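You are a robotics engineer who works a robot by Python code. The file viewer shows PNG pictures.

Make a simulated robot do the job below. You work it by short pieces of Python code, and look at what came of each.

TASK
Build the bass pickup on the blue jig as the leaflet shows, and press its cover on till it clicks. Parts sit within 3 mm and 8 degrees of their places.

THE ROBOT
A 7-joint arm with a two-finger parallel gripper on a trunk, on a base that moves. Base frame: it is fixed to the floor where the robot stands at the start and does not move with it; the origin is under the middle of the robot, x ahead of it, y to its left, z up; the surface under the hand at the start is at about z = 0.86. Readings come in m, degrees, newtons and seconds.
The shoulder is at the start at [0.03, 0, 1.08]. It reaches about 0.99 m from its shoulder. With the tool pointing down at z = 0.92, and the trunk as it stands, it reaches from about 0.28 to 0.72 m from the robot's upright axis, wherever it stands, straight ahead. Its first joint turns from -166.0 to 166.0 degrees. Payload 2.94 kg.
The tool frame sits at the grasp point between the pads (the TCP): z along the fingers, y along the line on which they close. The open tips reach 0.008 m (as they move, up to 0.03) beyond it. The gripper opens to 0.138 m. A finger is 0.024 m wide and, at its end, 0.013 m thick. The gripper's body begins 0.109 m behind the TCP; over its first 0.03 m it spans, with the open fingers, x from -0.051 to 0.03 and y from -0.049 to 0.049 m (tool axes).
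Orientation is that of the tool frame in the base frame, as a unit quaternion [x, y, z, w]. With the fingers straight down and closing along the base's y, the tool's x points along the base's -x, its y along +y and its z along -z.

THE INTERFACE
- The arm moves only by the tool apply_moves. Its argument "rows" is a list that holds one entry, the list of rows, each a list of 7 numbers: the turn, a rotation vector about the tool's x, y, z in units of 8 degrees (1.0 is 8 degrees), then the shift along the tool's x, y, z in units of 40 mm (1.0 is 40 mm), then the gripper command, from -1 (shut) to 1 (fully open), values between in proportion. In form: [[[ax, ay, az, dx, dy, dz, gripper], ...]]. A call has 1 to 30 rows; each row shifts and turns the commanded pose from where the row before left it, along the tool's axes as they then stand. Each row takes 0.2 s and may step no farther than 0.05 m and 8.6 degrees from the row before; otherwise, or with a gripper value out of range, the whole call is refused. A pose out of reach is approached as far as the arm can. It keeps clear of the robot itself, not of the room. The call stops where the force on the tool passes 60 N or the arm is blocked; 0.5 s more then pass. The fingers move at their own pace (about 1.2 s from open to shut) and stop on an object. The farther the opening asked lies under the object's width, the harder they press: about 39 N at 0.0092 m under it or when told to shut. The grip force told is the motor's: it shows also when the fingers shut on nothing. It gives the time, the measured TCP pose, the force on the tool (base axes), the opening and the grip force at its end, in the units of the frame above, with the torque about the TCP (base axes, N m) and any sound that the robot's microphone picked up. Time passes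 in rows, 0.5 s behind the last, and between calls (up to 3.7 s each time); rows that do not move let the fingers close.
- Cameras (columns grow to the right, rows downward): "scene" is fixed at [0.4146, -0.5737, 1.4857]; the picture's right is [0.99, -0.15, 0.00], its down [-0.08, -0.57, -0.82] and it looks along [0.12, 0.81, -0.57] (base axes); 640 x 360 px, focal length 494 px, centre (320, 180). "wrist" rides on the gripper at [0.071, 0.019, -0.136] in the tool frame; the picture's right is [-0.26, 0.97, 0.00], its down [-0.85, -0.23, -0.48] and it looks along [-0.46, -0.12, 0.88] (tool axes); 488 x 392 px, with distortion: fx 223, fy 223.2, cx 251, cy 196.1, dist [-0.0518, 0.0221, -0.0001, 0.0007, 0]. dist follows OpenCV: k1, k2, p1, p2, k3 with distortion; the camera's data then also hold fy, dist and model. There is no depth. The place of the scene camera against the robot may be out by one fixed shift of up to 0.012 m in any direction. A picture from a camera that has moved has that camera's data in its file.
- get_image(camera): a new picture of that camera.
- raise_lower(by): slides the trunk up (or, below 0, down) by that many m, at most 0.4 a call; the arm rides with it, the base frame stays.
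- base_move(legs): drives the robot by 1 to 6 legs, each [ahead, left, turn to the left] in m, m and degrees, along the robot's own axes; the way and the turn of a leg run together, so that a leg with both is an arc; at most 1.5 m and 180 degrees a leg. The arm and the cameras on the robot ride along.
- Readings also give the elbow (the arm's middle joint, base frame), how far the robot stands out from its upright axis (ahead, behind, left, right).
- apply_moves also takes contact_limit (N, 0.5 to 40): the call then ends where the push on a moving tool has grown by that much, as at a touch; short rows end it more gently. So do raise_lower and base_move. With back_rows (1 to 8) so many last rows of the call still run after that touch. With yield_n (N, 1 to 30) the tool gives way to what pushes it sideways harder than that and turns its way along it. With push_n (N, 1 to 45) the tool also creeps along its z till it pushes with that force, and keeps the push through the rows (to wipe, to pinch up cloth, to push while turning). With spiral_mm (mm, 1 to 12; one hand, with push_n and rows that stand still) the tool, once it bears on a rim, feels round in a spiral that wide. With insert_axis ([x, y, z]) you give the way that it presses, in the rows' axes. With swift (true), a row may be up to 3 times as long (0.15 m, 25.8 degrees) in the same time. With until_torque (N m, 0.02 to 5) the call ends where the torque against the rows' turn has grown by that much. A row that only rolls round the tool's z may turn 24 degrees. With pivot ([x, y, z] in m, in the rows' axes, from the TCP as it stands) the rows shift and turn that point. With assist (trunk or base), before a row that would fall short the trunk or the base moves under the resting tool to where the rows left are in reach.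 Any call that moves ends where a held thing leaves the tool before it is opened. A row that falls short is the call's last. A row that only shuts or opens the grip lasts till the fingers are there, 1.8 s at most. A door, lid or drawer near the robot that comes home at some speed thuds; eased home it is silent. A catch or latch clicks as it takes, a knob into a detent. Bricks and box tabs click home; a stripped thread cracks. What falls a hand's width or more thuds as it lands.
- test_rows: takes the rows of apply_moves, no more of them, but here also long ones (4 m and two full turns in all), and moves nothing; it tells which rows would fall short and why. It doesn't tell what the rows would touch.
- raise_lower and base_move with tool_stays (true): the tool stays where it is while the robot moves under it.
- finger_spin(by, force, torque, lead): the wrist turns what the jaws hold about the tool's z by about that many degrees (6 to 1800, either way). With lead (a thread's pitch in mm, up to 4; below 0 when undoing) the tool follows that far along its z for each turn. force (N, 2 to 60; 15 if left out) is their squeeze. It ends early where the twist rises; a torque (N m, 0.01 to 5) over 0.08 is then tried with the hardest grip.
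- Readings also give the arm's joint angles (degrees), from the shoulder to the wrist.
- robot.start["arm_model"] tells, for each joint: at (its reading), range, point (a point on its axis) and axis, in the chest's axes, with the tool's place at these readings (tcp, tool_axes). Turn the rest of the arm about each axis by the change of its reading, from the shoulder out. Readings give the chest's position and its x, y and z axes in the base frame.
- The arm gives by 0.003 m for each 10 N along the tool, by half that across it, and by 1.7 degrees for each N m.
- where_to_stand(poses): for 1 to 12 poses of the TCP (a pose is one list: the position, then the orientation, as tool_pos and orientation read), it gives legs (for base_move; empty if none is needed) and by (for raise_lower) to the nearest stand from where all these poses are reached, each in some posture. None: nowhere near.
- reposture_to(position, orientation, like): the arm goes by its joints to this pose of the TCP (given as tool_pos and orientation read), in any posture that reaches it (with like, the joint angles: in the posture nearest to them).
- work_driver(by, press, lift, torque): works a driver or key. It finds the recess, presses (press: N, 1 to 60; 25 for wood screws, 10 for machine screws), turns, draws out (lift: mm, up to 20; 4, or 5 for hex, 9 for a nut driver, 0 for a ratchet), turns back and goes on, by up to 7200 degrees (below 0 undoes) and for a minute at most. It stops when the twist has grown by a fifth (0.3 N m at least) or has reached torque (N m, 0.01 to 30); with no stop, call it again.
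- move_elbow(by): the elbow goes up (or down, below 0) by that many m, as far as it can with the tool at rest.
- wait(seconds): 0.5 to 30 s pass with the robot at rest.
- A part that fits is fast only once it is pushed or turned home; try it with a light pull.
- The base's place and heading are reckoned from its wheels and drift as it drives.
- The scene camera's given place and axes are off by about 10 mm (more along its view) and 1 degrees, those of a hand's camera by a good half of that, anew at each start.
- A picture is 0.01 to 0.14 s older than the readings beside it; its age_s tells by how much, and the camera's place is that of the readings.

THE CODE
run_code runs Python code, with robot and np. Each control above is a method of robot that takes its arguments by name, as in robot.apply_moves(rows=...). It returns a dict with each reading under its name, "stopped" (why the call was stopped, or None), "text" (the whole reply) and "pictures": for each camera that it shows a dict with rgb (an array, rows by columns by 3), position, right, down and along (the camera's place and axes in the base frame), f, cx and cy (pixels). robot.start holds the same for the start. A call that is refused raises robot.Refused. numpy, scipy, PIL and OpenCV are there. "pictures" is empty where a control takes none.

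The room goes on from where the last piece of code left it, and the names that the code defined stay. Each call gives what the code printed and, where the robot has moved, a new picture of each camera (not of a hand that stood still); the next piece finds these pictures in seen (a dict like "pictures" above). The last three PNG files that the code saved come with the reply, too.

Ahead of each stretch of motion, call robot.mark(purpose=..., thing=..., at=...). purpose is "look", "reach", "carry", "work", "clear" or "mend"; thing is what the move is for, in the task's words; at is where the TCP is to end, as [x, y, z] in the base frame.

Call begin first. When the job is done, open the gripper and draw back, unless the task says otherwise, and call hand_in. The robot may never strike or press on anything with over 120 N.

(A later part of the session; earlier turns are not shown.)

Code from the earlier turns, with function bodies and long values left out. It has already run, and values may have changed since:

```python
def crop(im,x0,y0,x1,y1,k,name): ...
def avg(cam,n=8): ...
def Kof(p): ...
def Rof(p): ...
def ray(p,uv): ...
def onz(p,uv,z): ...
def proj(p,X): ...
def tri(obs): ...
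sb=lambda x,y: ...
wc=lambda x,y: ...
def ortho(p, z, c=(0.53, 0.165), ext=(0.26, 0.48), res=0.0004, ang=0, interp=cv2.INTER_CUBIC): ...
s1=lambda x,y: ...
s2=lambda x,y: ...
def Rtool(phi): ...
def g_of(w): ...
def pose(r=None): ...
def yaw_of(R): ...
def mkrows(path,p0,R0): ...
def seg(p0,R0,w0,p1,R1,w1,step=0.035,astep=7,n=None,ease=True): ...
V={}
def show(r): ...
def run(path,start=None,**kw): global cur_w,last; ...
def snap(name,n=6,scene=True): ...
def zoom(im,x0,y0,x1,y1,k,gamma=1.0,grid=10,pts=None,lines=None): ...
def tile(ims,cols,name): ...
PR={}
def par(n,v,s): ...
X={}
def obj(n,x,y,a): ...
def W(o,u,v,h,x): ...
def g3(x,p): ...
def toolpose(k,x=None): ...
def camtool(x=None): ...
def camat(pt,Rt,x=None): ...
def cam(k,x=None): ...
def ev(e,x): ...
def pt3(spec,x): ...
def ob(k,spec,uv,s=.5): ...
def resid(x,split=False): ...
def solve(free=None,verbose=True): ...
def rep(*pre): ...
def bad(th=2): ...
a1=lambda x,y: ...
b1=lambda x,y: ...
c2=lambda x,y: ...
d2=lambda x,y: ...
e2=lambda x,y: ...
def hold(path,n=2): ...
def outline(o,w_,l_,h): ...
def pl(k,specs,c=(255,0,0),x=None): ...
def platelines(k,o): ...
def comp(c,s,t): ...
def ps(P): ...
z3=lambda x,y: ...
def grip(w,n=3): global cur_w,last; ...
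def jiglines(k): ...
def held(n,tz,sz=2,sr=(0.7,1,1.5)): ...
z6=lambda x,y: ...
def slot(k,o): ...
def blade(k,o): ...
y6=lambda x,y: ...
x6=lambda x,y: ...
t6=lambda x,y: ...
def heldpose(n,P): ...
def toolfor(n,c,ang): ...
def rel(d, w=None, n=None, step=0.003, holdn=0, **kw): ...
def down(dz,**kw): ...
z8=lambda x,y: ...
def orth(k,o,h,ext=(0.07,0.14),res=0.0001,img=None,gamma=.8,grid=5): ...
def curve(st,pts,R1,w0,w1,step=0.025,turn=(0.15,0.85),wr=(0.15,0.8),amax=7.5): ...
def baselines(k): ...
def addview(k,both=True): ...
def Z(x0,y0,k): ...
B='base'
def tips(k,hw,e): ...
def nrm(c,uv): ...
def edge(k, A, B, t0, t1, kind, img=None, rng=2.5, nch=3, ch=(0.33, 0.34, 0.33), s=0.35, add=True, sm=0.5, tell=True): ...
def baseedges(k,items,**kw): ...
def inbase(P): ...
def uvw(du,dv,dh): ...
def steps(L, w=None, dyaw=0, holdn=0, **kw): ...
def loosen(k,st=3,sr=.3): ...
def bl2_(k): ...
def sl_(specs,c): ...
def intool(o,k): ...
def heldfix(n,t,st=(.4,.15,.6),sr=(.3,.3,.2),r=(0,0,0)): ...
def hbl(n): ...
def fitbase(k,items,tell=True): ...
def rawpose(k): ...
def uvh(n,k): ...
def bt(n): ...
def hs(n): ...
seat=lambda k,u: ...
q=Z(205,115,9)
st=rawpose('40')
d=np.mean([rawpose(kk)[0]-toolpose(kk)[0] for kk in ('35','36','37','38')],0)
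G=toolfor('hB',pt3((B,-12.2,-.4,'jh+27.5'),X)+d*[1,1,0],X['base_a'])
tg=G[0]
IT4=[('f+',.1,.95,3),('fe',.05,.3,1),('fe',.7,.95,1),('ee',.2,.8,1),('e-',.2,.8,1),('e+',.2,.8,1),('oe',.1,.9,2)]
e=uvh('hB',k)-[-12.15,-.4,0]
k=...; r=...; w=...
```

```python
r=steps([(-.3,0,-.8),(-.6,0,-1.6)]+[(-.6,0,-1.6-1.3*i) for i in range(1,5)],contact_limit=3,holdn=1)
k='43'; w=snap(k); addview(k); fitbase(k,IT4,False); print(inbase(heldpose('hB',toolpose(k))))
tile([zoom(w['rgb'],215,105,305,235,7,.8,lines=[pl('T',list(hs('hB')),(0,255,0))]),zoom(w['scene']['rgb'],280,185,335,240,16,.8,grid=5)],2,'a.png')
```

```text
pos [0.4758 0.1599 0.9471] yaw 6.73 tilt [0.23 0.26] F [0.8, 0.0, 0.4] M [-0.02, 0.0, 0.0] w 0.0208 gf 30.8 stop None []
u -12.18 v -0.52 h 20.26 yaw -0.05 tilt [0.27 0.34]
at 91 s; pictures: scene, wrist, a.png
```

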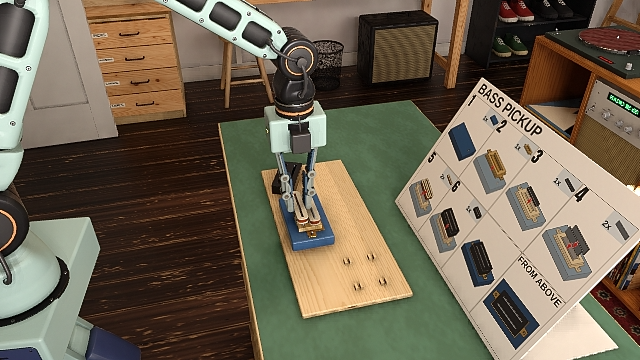

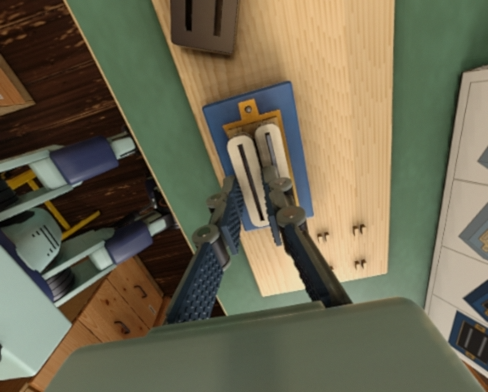

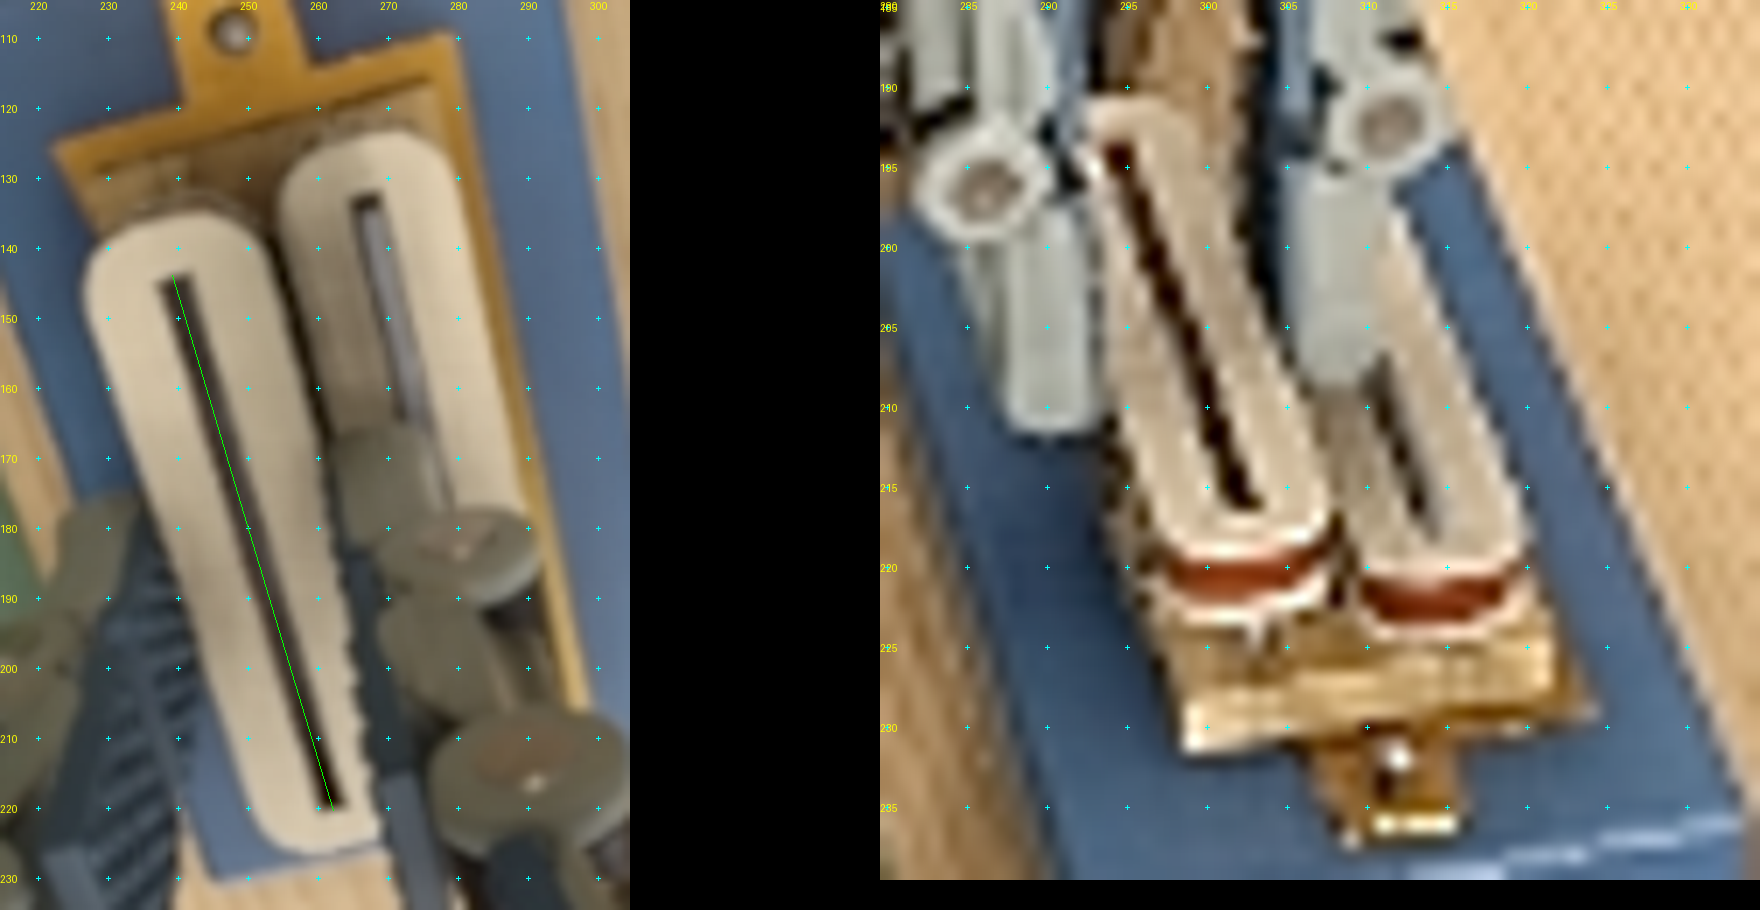

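```python
r=steps([(.35,0,-.1),(.7,0,-.2),(1.05,0,-.3)],holdn=2)
k='44'; w=snap(k); addview(k); fitbase(k,IT4,False); print(inbase(heldpose('hB',toolpose(k))))
e=uvh('hB',k)
if -11.3<e[0]<-10.0:
    r=grip(0.027,2)
    k='45'; w=snap(k); addview(k); fitbase(k,IT4,False)
tile([zoom(w['rgb'],215,105,305,235,7,.8,lines=[seat(k,-10.9),seat(k,10.9)]),zoom(w['scene']['rgb'],280,185,335,240,16,.8,grid=5)],2,'a.png')
```

```text
pos [0.4756 0.1611 0.9467] yaw 6.65 tilt [0.31 0.18] F [-0.3, 0.2, -0.3] M [-0.01, -0.05, -0.01] w 0.0208 gf 30.0 stop None []
u -11.21 v -0.83 h 19.55 yaw -0.14 tilt [0.27 0.34]
pos [0.4756 0.1611 0.9468] yaw 6.65 tilt [0.31 0.18] F [0.4, 0.5, 0.5] M [0.0, 0.01, -0.02] w 0.0267 gf 0.0 stop None []
at 93 s; pictures: scene, wrist, a.png
```

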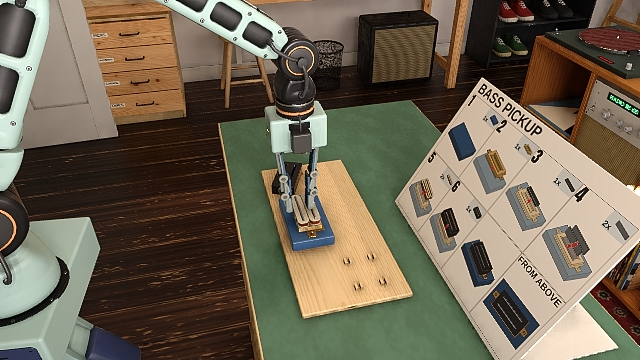

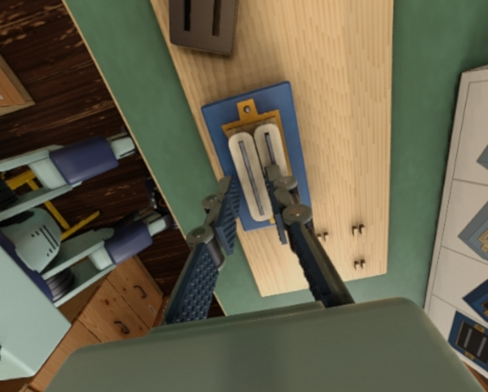

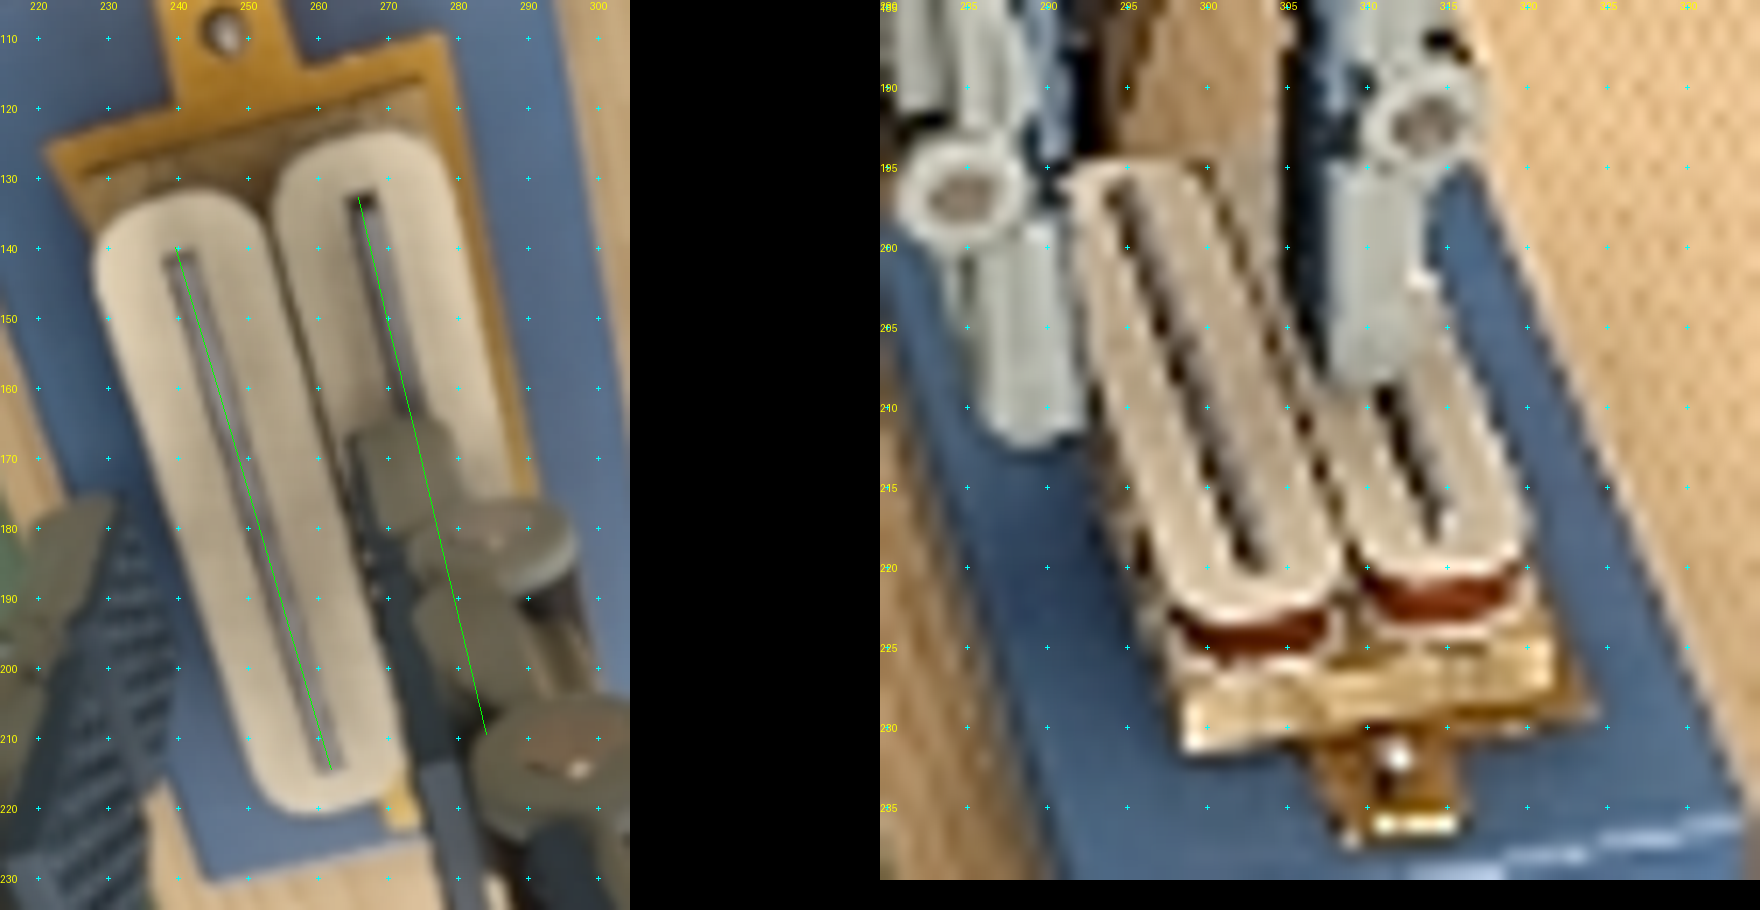

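```python
st=rawpose('45')
robot.mark(purpose='reach',thing='cover',at=[0.466,0.314,0.907])
tg=np.array([X['cover_x']/1e3,X['cover_y']/1e3,0.932])
r=run(hold(curve(st,[st[0]+[0,0,0.02],tg+[0,0,0.028],tg],Rtool(X['cover_a']),0.027,0.066,step=0.022,turn=(.15,.85),wr=(.15,.7))),start=st)
k='46'; w=snap(k); addview(k); print(tg,ps(toolpose(k)))
def covl(k,o='cover'): return [pl(k,outline(o,'su','sl','ch')),pl(k,outline(o,'cw','cl','ch')),pl(k,outline(o,'cw','cl',0),(0,255,0))]
tile([zoom(w['rgb'],190,100,320,250,7,.55,lines=covl(k)),zoom(w['scene']['rgb'],275,180,340,250,12,.8)],2,'a.png')
```

```text
pos [0.4656 0.3121 0.9309] yaw -16.35 tilt [-0.14 -0.39] F [0.0, 0.3, -0.1] M [0.0, -0.02, 0.05] w 0.0657 gf 0.0 stop None []
[0.466 0.314 0.932] [465.5 312.3 930.7] yaw -16.37 tilt [-0.06 -0.37]
at 96 s; pictures: scene, wrist, a.png
```

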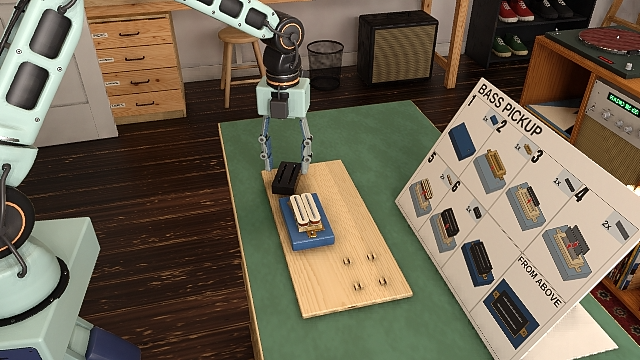

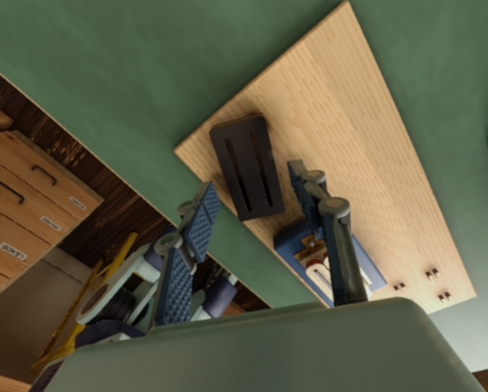

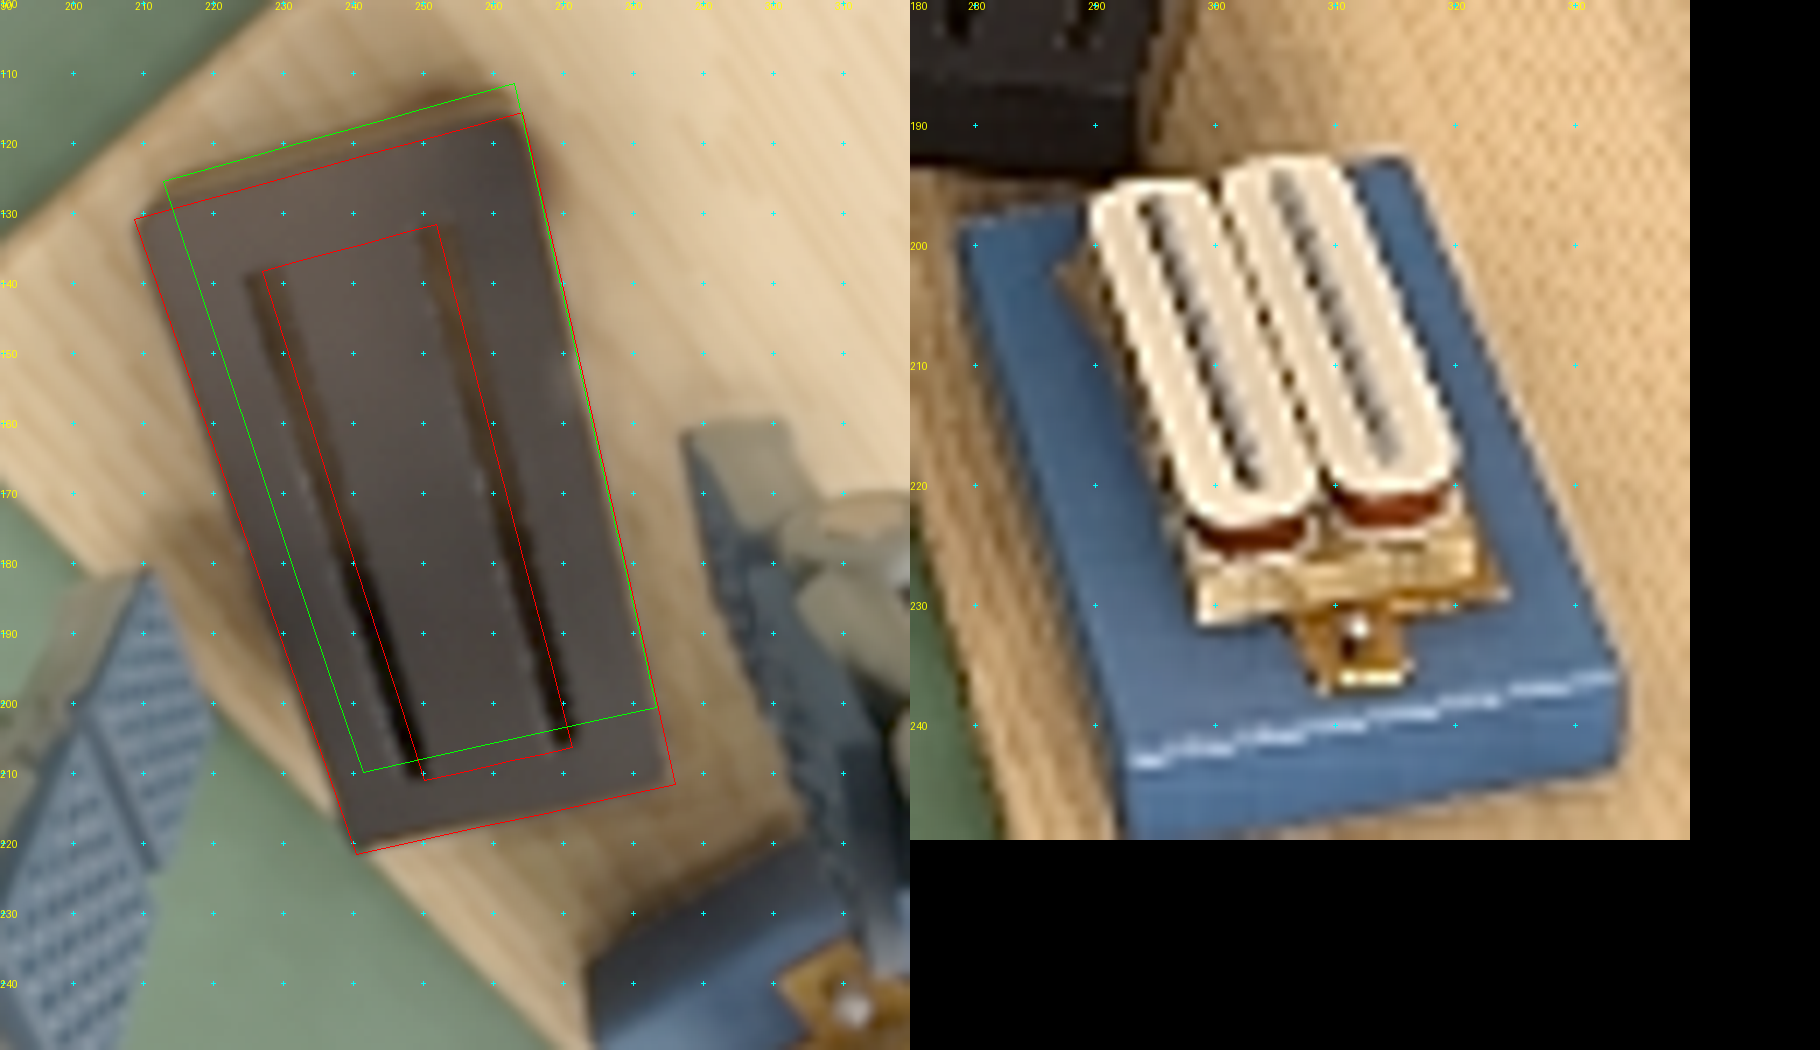

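```python
st=toolpose('46')
tg=np.array([X['cover_x']/1e3,X['cover_y']/1e3-.0004,0.907])
r=run(hold(seg(*st,0.066,tg,Rtool(-16.8),0.057,step=0.008),1),start=st)
if abs(r['tool_pos'][2]-0.907)<0.003:
    r=grip(0.036,2)
k='47'; w=snap(k); addview(k); print(ps(toolpose(k)),intool('cover',k))
it_=intool('cover',k)[0]; heldfix('hC',(it_[0],0,it_[2]),st=(1.5,.3,.6),sr=(.4,.5,.5)); HC='held:hC'
zoom(w['rgb'],195,105,305,245,10,.5,lines=[pl('T',outline(HC,'su','sl','ch')),pl('T',outline(HC,'cw','cl','ch')),pl('T',outline(HC,'cw','cl',0),(0,255,0))]).save('a.png')
```

```text
pos [0.4665 0.3124 0.9089] yaw -16.83 tilt [0.02 0.16] F [-0.6, 0.6, -1.3] M [-0.03, 0.0, -0.02] w 0.0573 gf 0.1 stop None []
pos [0.4664 0.3124 0.9091] yaw -16.83 tilt [-0.16  0.02] F [0.9, 0.1, -0.4] M [0.02, 0.01, -0.01] w 0.0485 gf 38.9 stop None []
[466.  313.4 908.4] yaw -16.84 tilt [-0.13  0.14] (array([ 0.4825, -0.0444, 42.1047]), np.float64(0.17202089288250022))
at 99 s; pictures: scene, wrist, a.png
```

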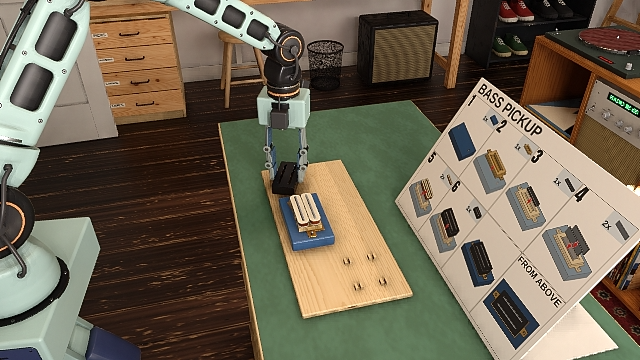

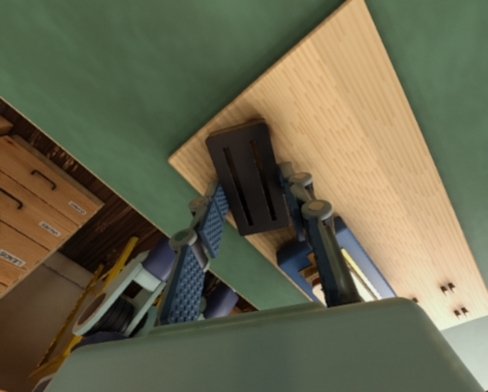

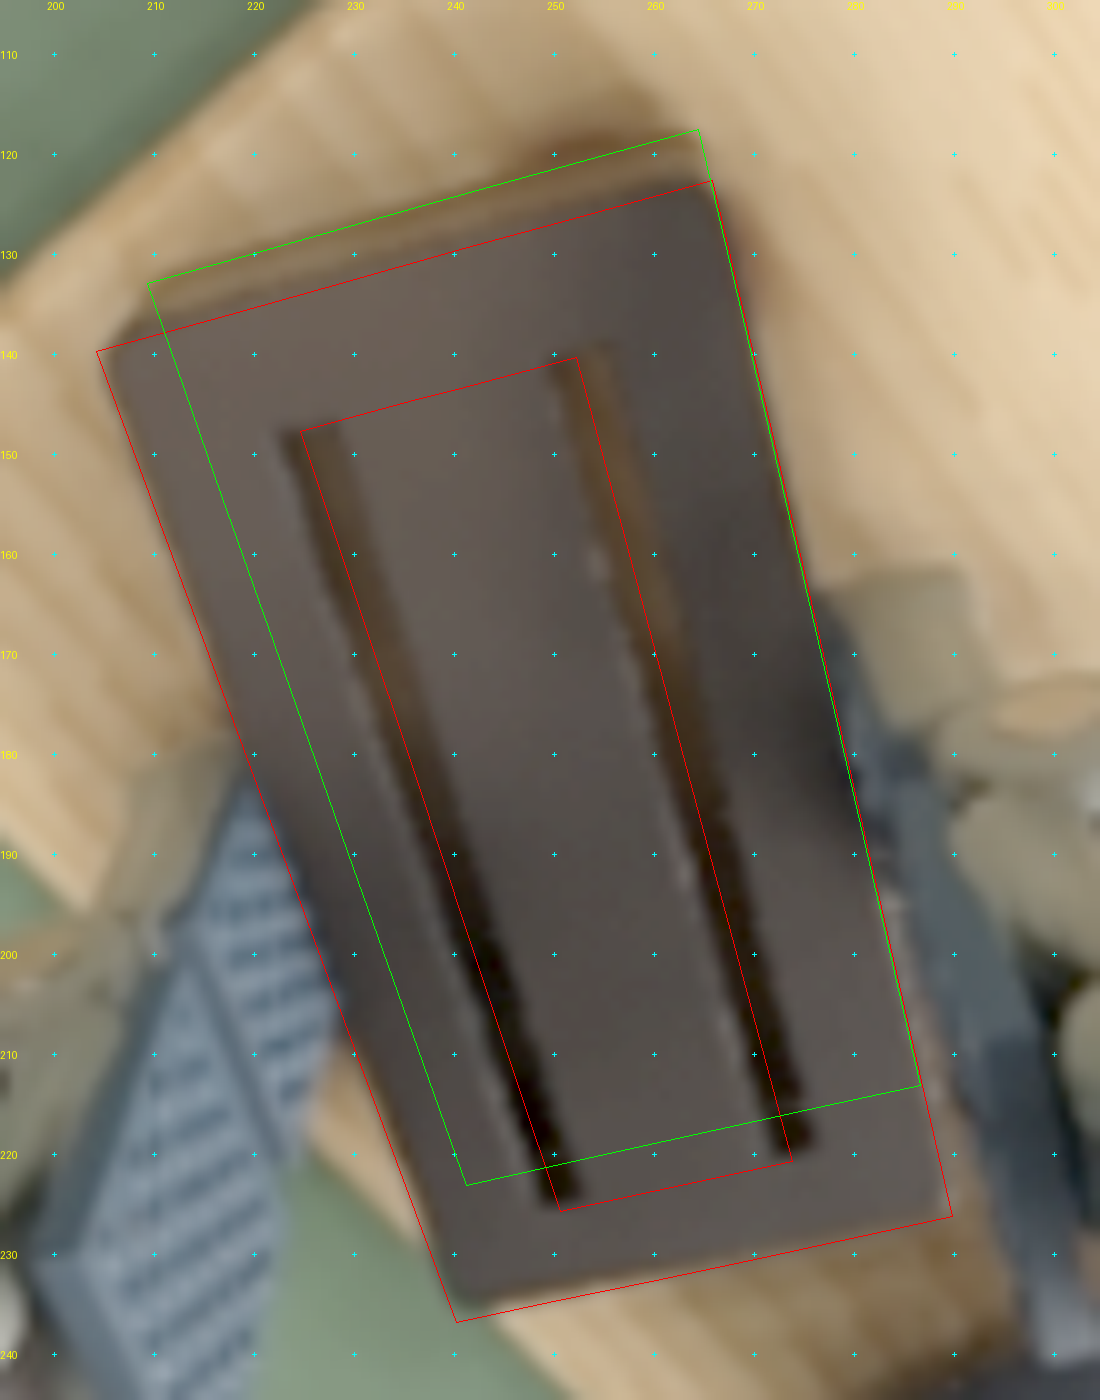

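```python
q=Z(195,105,10)
for spec,uv in [((HC,'-su','sl','ch'),q(308,424)),((HC,'su','sl','ch'),q(581,349)),((HC,'-su','-sl','ch'),q(562,1205)),((HC,'su','-sl','ch'),q(796,1154))]: ob('T',spec,uv,.4)
for s_ in ('-',''): edge('T',(HC,s_+'su','-sl','ch'),(HC,s_+'su','sl','ch'),.05,.95,'min',img=V['47']['rgb'],sm=2,nch=3,ch=(0,0,1))
solve(['hC_'],False); rep('hC_')
st=rawpose('47')
robot.mark(purpose='carry',thing='cover',at=[0.4875,0.161,0.945])
d=np.mean([rawpose(kk)[0]-toolpose(kk)[0] for kk in ('41','42','43','44','45')],0); print(d*1000)
G=toolfor('hC',pt3((B,0,0,'jh+26.5'),X)+np.array([-.0003,-.0007,0]),X['base_a']); tg=G[0]
r=run(hold(curve(st,[st[0]+[0,0,0.07],tg+[0,0,0.02],tg],G[1],0.036,0.036,step=0.02,turn=(.2,.8))),start=st)
k='48'; w=snap(k); addview(k); print(tg,ps(toolpose(k)))
def hcl(): return [pl('T',outline(HC,'su','sl','ch'),(0,255,0)),pl('T',outline(HC,'cw','cl',0),(0,255,0))]
zoom(w['rgb'],180,80,305,245,8,.6,lines=hcl()+baselines(k)[:3]).save('a.png')
zoom(w['scene']['rgb'],280,175,335,240,14,.7,grid=5).save('b.png')
```

```text
T ('held:hC', '-su', '-sl', 'ch') ('held:hC', '-su', 'sl', 'ch') [np.float64(0.7), np.float64(0.55), np.float64(0.15)]
T ('held:hC', 'su', '-sl', 'ch') ('held:hC', 'su', 'sl', 'ch') [np.float64(0.45), np.float64(0.3), np.float64(-0.35)]
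hC_tx=0.88±0.32; hC_rx=0.13±0.36; hC_ty=0.23±0.16; hC_ry=0.03±0.40; hC_tz=42.47±0.48; hC_rz=-0.07±0.20
[-0.625  -0.2581  0.0856]
pos [0.4893 0.1613 0.9574] yaw 6.16 tilt [ 0.02 -0.32] F [-0.3, -0.2, -1.1] M [0.03, 0.01, -0.01] w 0.0485 gf 38.7 stop None []
[0.4873 0.1608 0.9585] [488.2 160.9 958.1] yaw 6.21 tilt [ 0.02 -0.34]
at 103 s; pictures: scene, wrist, a.png, b.png
```

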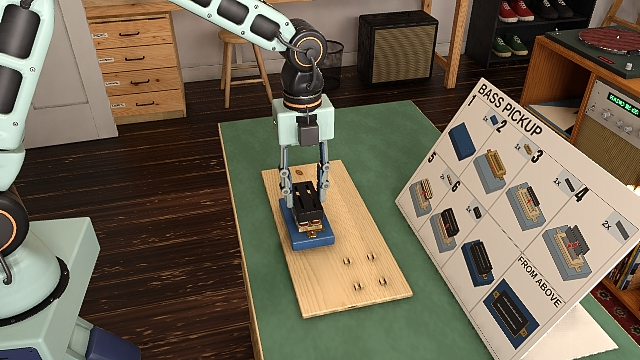

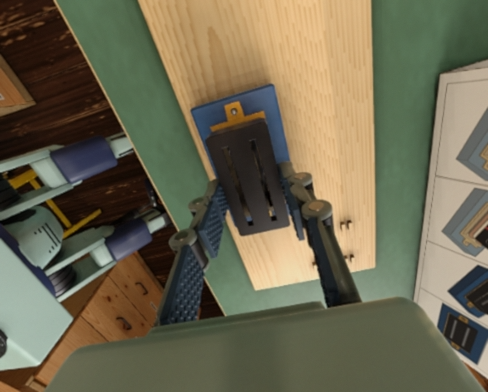

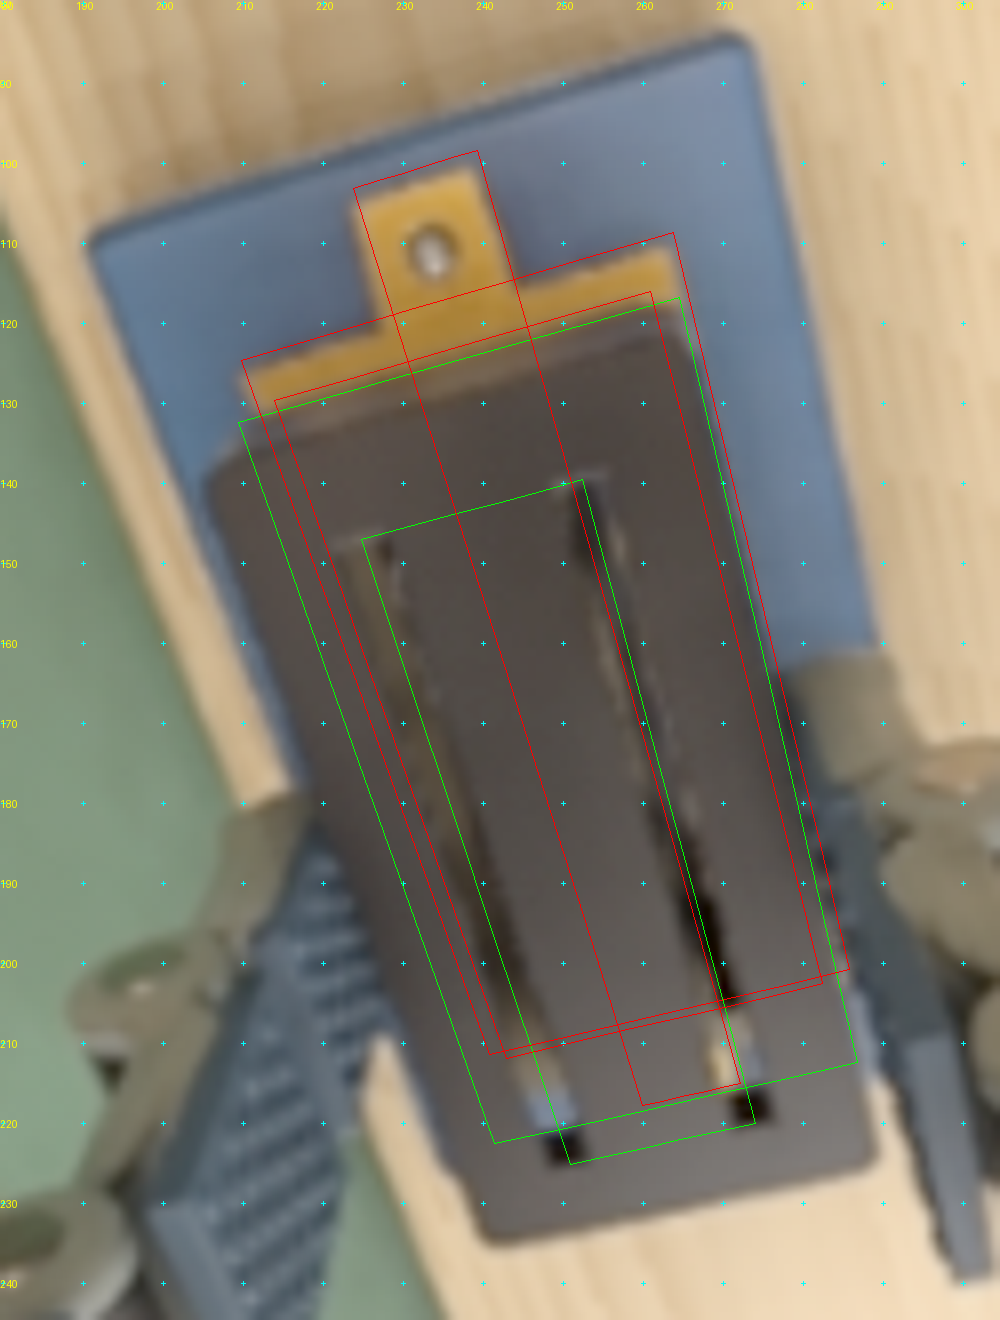

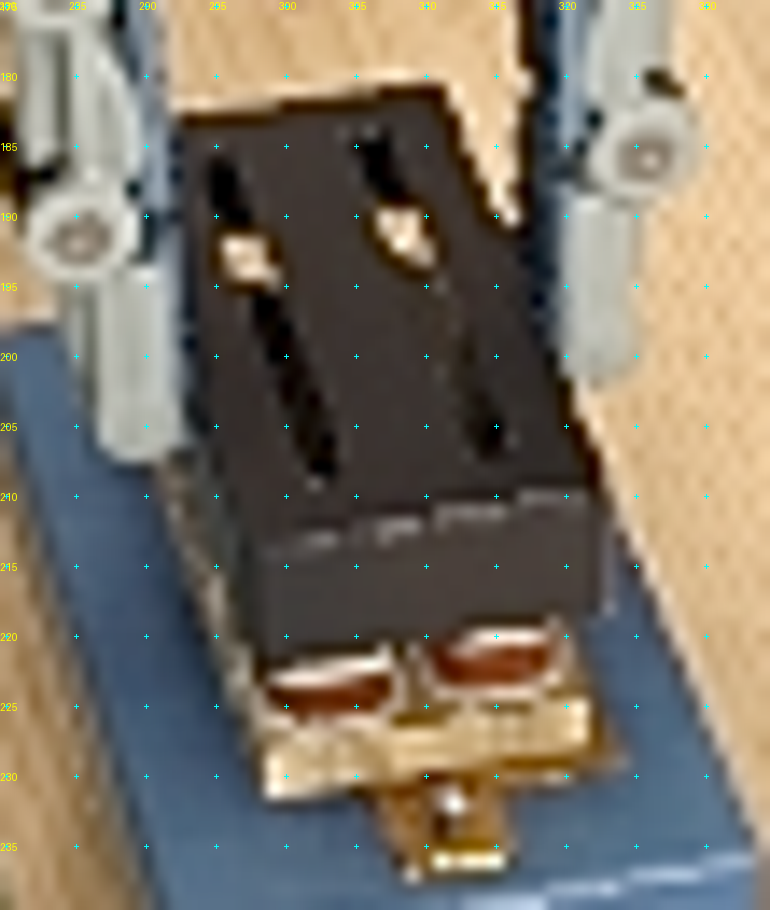

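```python
dz=np.mean([X[f'v{kk}_rz']-PR[f'v{kk}_rz'][0] for kk in ('41','42','43','44','45')]); print([round(X[f'v{kk}_rz']-PR[f'v{kk}_rz'][0],2) for kk in ('32','35','36','37','38','41','42','43','44','45')])
IT5=[('fe',.05,.3,2),('fe',.7,.95,2),('ee',.2,.8,1),('e-',.2,.8,2),('e+',.2,.8,2)]
def fitcov(k,tell=False):
    PR[f'v{k}_rz']=(PR[f'v{k}_rz'][0]+dz,.1)
    global loosen
    old=loosen; loosen=lambda k:old(k,3,.1)
    fitbase(k,IT5,tell); loosen=old
    print(inbase(heldpose('hC',toolpose(k))))
fitcov('48',True)
tile([zoom(w['rgb'],200,90,280,160,10,.6,lines=hcl()+baselines('48')[:3],grid=5),zoom(w['rgb'],230,190,300,245,10,.6,lines=[pl('T',outline(HC,'cw','cl','ch'),(0,255,0))]+hcl()[:1],grid=5)],2,'a.png')
```

```text
[np.float64(0.01), np.float64(0.03), np.float64(0.04), np.float64(0.05), np.float64(0.12), np.float64(-0.09), np.float64(-0.22), np.float64(-0.15), np.float64(-0.18), np.float64(-0.09)]
[('fe', [0.0, -0.2]), ('fe', [-0.1, -0.1]), ('ee', [0.2]), ('e-', [-0.6, -0.2]), ('e+', [0.5, 0.1])]
u 1.15 v 0.37 h 26.01 yaw -0.59 tilt [-0.14 -0.31]
at 103 s; pictures: a.png
```

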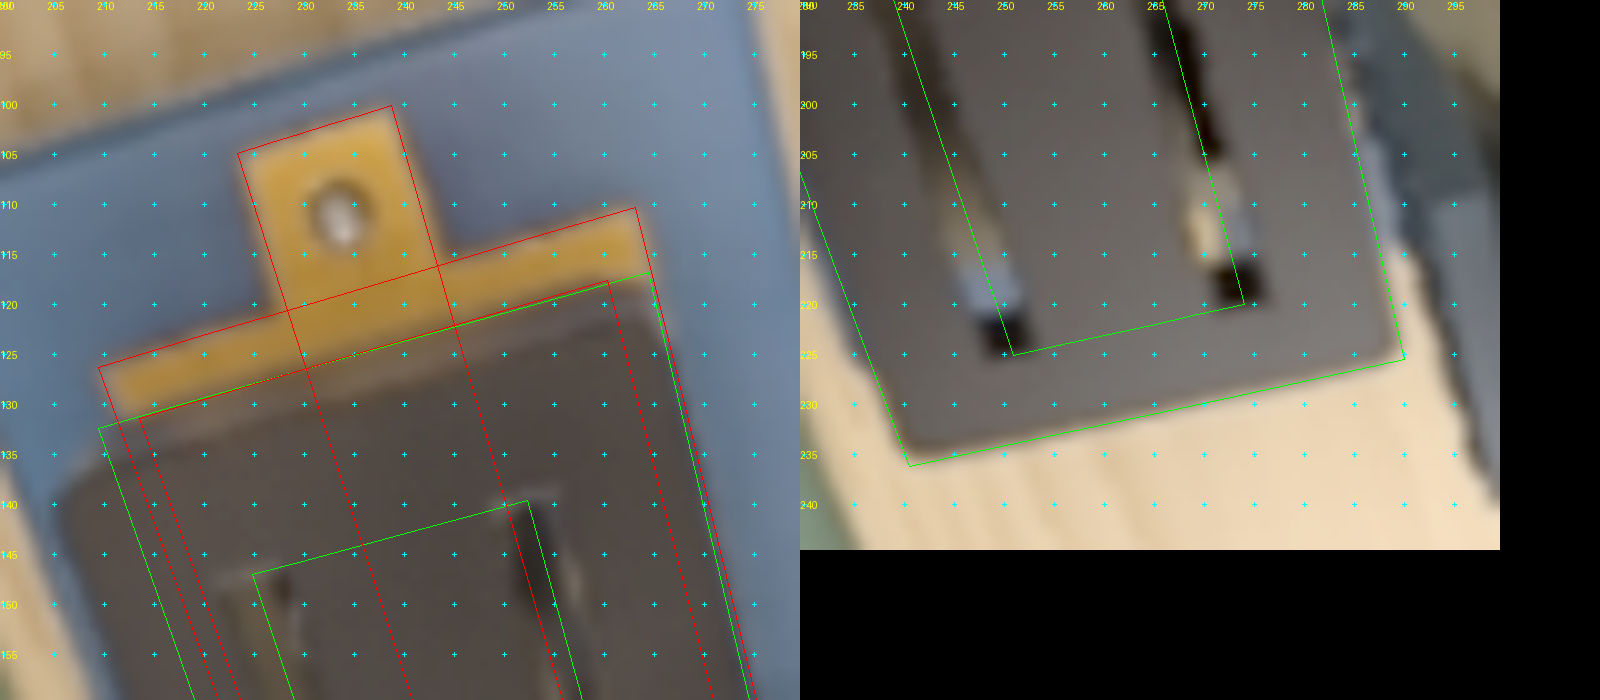

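```python
r=steps([(-.35,-.05,-.6),(-.7,-.1,-1.2),(-1.05,-.15,-1.8)],dyaw=.3,holdn=2)
k='49'; w=snap(k); addview(k); fitcov(k)
tile([zoom(w['rgb'],200,90,280,160,9,.6,lines=hcl()+baselines(k)[:3],grid=5),zoom(w['scene']['rgb'],285,195,330,240,16,.7,grid=5)],2,'a.png')
```

```text
pos [0.4862 0.1615 0.9573] yaw 6.65 tilt [ 0.1 -0.4] F [0.2, 0.2, -0.4] M [-0.01, 0.0, -0.01] w 0.0485 gf 39.0 stop None []
u -1.18 v 0.95 h 25.09 yaw -0.10 tilt [-0.07 -0.36]
at 104 s; pictures: scene, wrist, a.png
```

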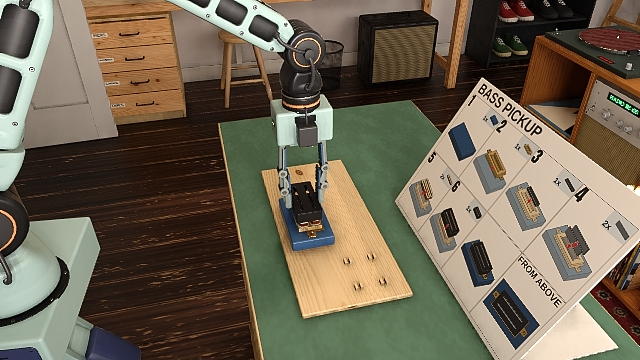

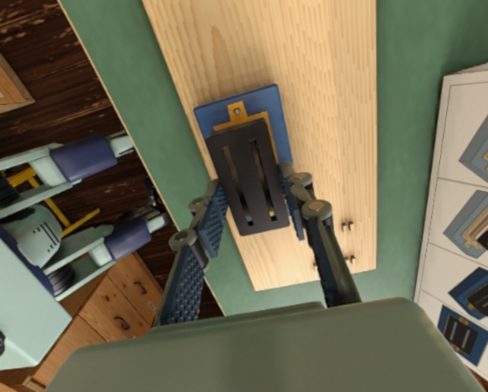

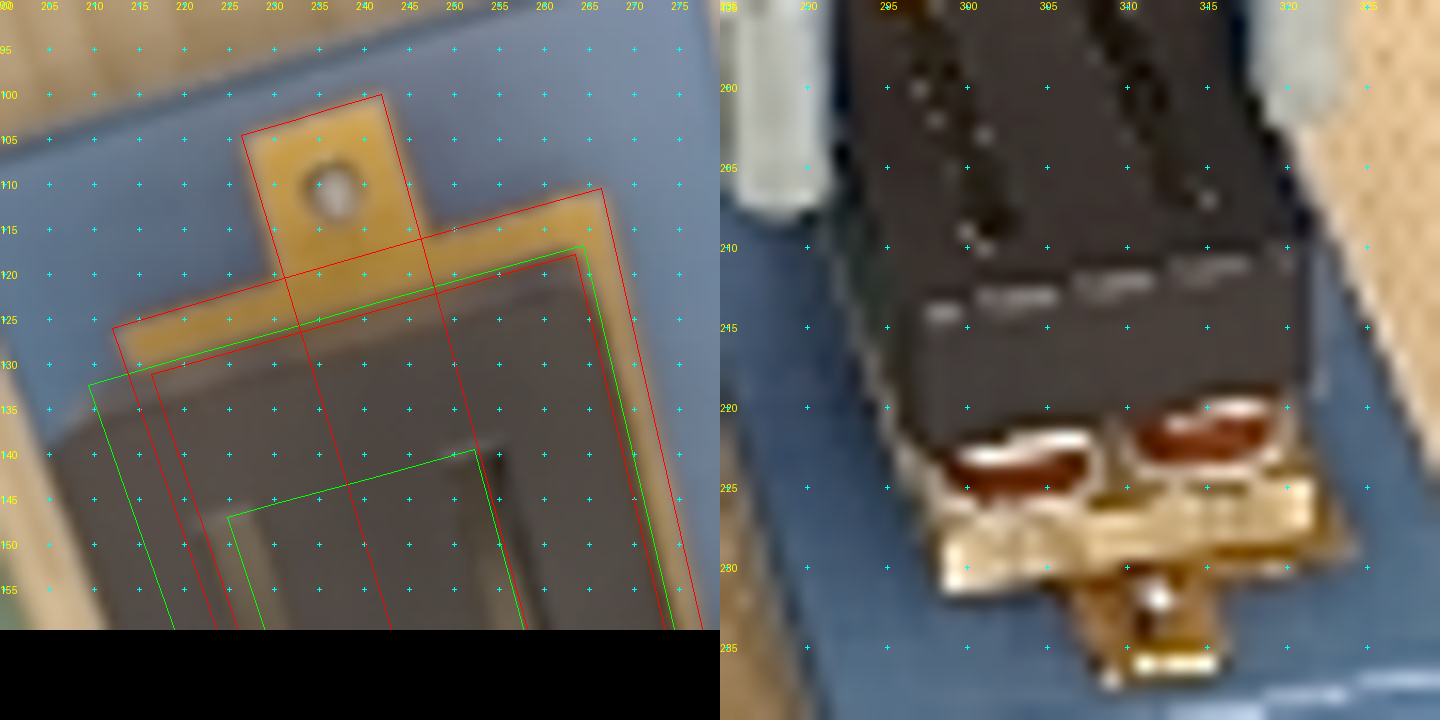

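```python
r=steps([(.2,-.15,-.5),(.4,-.3,-1),(.6,-.45,-1.5)],holdn=2)
k='50'; w=snap(k); addview(k); fitcov(k)
e=uvh('hC',k)
if abs(e[0])<.75 and abs(e[1])<1.3:
    D=e[2]-13.5; n=int(np.ceil(D/1.5))
    r=steps([(-e[0]*.5*i/n,-e[1]*.5*i/n,-D*i/n) for i in range(1,n+1)],contact_limit=4,holdn=1)
    k='51'; w=snap(k); addview(k); fitcov(k)
tile([zoom(w['rgb'],200,90,280,160,9,.6,lines=hcl()+baselines(k)[:3],grid=5),zoom(w['scene']['rgb'],285,195,330,240,16,.7,grid=5)],2,'a.png')
```

```text
pos [0.4875 0.1619 0.9547] yaw 6.65 tilt [ 0.1 -0.4] F [0.2, 0.0, 0.1] M [0.0, 0.02, -0.01] w 0.0485 gf 38.9 stop None []
u -0.23 v 0.50 h 22.52 yaw -0.10 tilt [-0.07 -0.4 ]
pos [0.4867 0.1611 0.9459] yaw 6.65 tilt [ 0.1 -0.4] F [0.4, 0.2, -0.8] M [-0.02, 0.02, 0.0] w 0.0485 gf 38.9 stop None []
u 0.92 v 0.25 h 13.55 yaw -0.09 tilt [-0.08 -0.34]
at 107 s; pictures: scene, wrist, a.png
```

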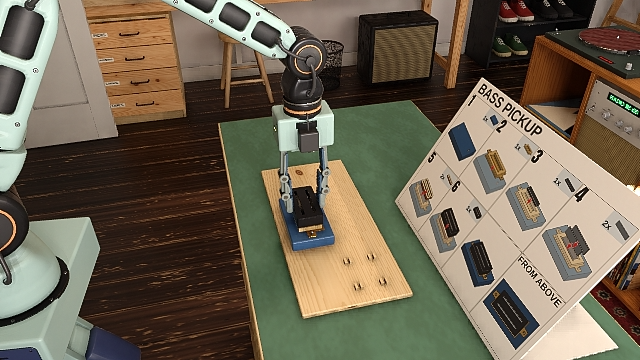

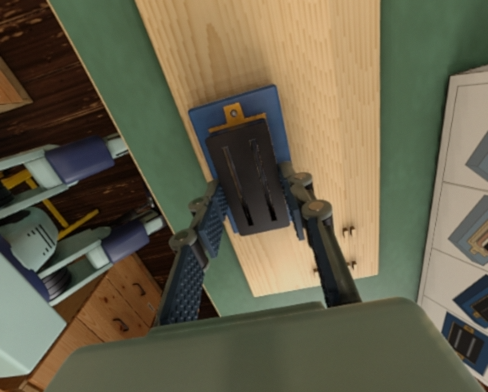

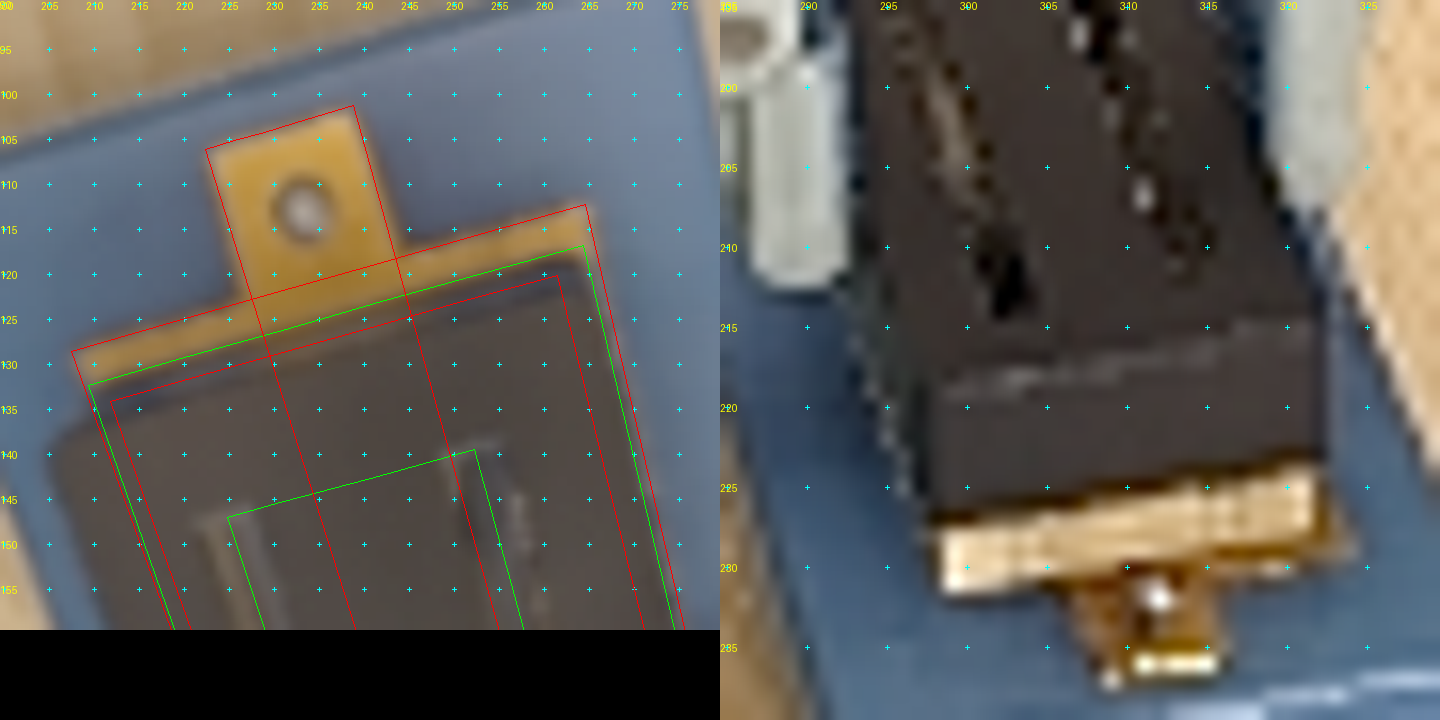

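```python
robot.mark(purpose='work',thing='cover',at=[0.4875,0.161,0.934])
r=steps([(-.25,0,-.7),(-.5,-.1,-1.4)]+[(-.5,-.1,-1.4-1.3*i) for i in range(1,11)],contact_limit=6)
print(r['text'])
k='52'; w=snap(k); addview(k); fitcov(k,True)
tile([zoom(w['rgb'],200,90,280,160,9,.6,lines=hcl()+baselines(k)[:3],grid=5),zoom(w['scene']['rgb'],285,195,330,240,16,.7,grid=5)],2,'a.png')
```

```text
pos [0.4868 0.162  0.9425] yaw 6.65 tilt [ 0.02 -0.32] F [1.0, -0.9, 0.2] M [-0.06, 0.02, 0.03] w 0.0485 gf 39.1 stop stopped in row 8: the force on the tool changed by as much as was asked; the commanded pose now lies on the row's line, as far along as the tool got []
time_s: 108.5
tool_pos: [0.4868, 0.162, 0.9425]
orientation: [0.665, 0.747, -0.002, 0.002]
force: [1.0, -0.9, 0.2]
moment: [-0.06, 0.02, 0.03]
gripper_width: 0.0485
gripper_force: 39.1
joint angles: [-30.4, 25.3, -13.5, 101.2, 6.6, 54.4, 97.6]
elbow: [0.194, 0.0846, 1.3905]
joints allow a turn about the tool's z of: [120.0, -320.0]
trunk travel left (down, up): [-0.3, 0.154]
robot x, y, heading: [0.0013, -0.0003, 0.2]
stands out: [0.537, 0.283, 0.283, 0.283]
chest position: [0.0001, 0.0005, 1.0787]
chest axes: [[1.0, -0.0001, 0.0], [0.0001, 1.0, 0.0], [0.0, 0.0, 1.0]]
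stopped in row 8: the force on the tool changed by as much as was asked; the commanded pose now lies on the row's line, as far along as the tool got
[('fe', [-0.1, -0.1]), ('fe', [-0.1, -0.0]), ('ee', [0.6]), ('e-', [-0.5, -0.1]), ('e+', [0.4, 0.2])]
u -0.21 v 1.11 h 10.83 yaw -0.11 tilt [-0.11 -0.39]
at 109 s; pictures: scene, wrist, a.png
```

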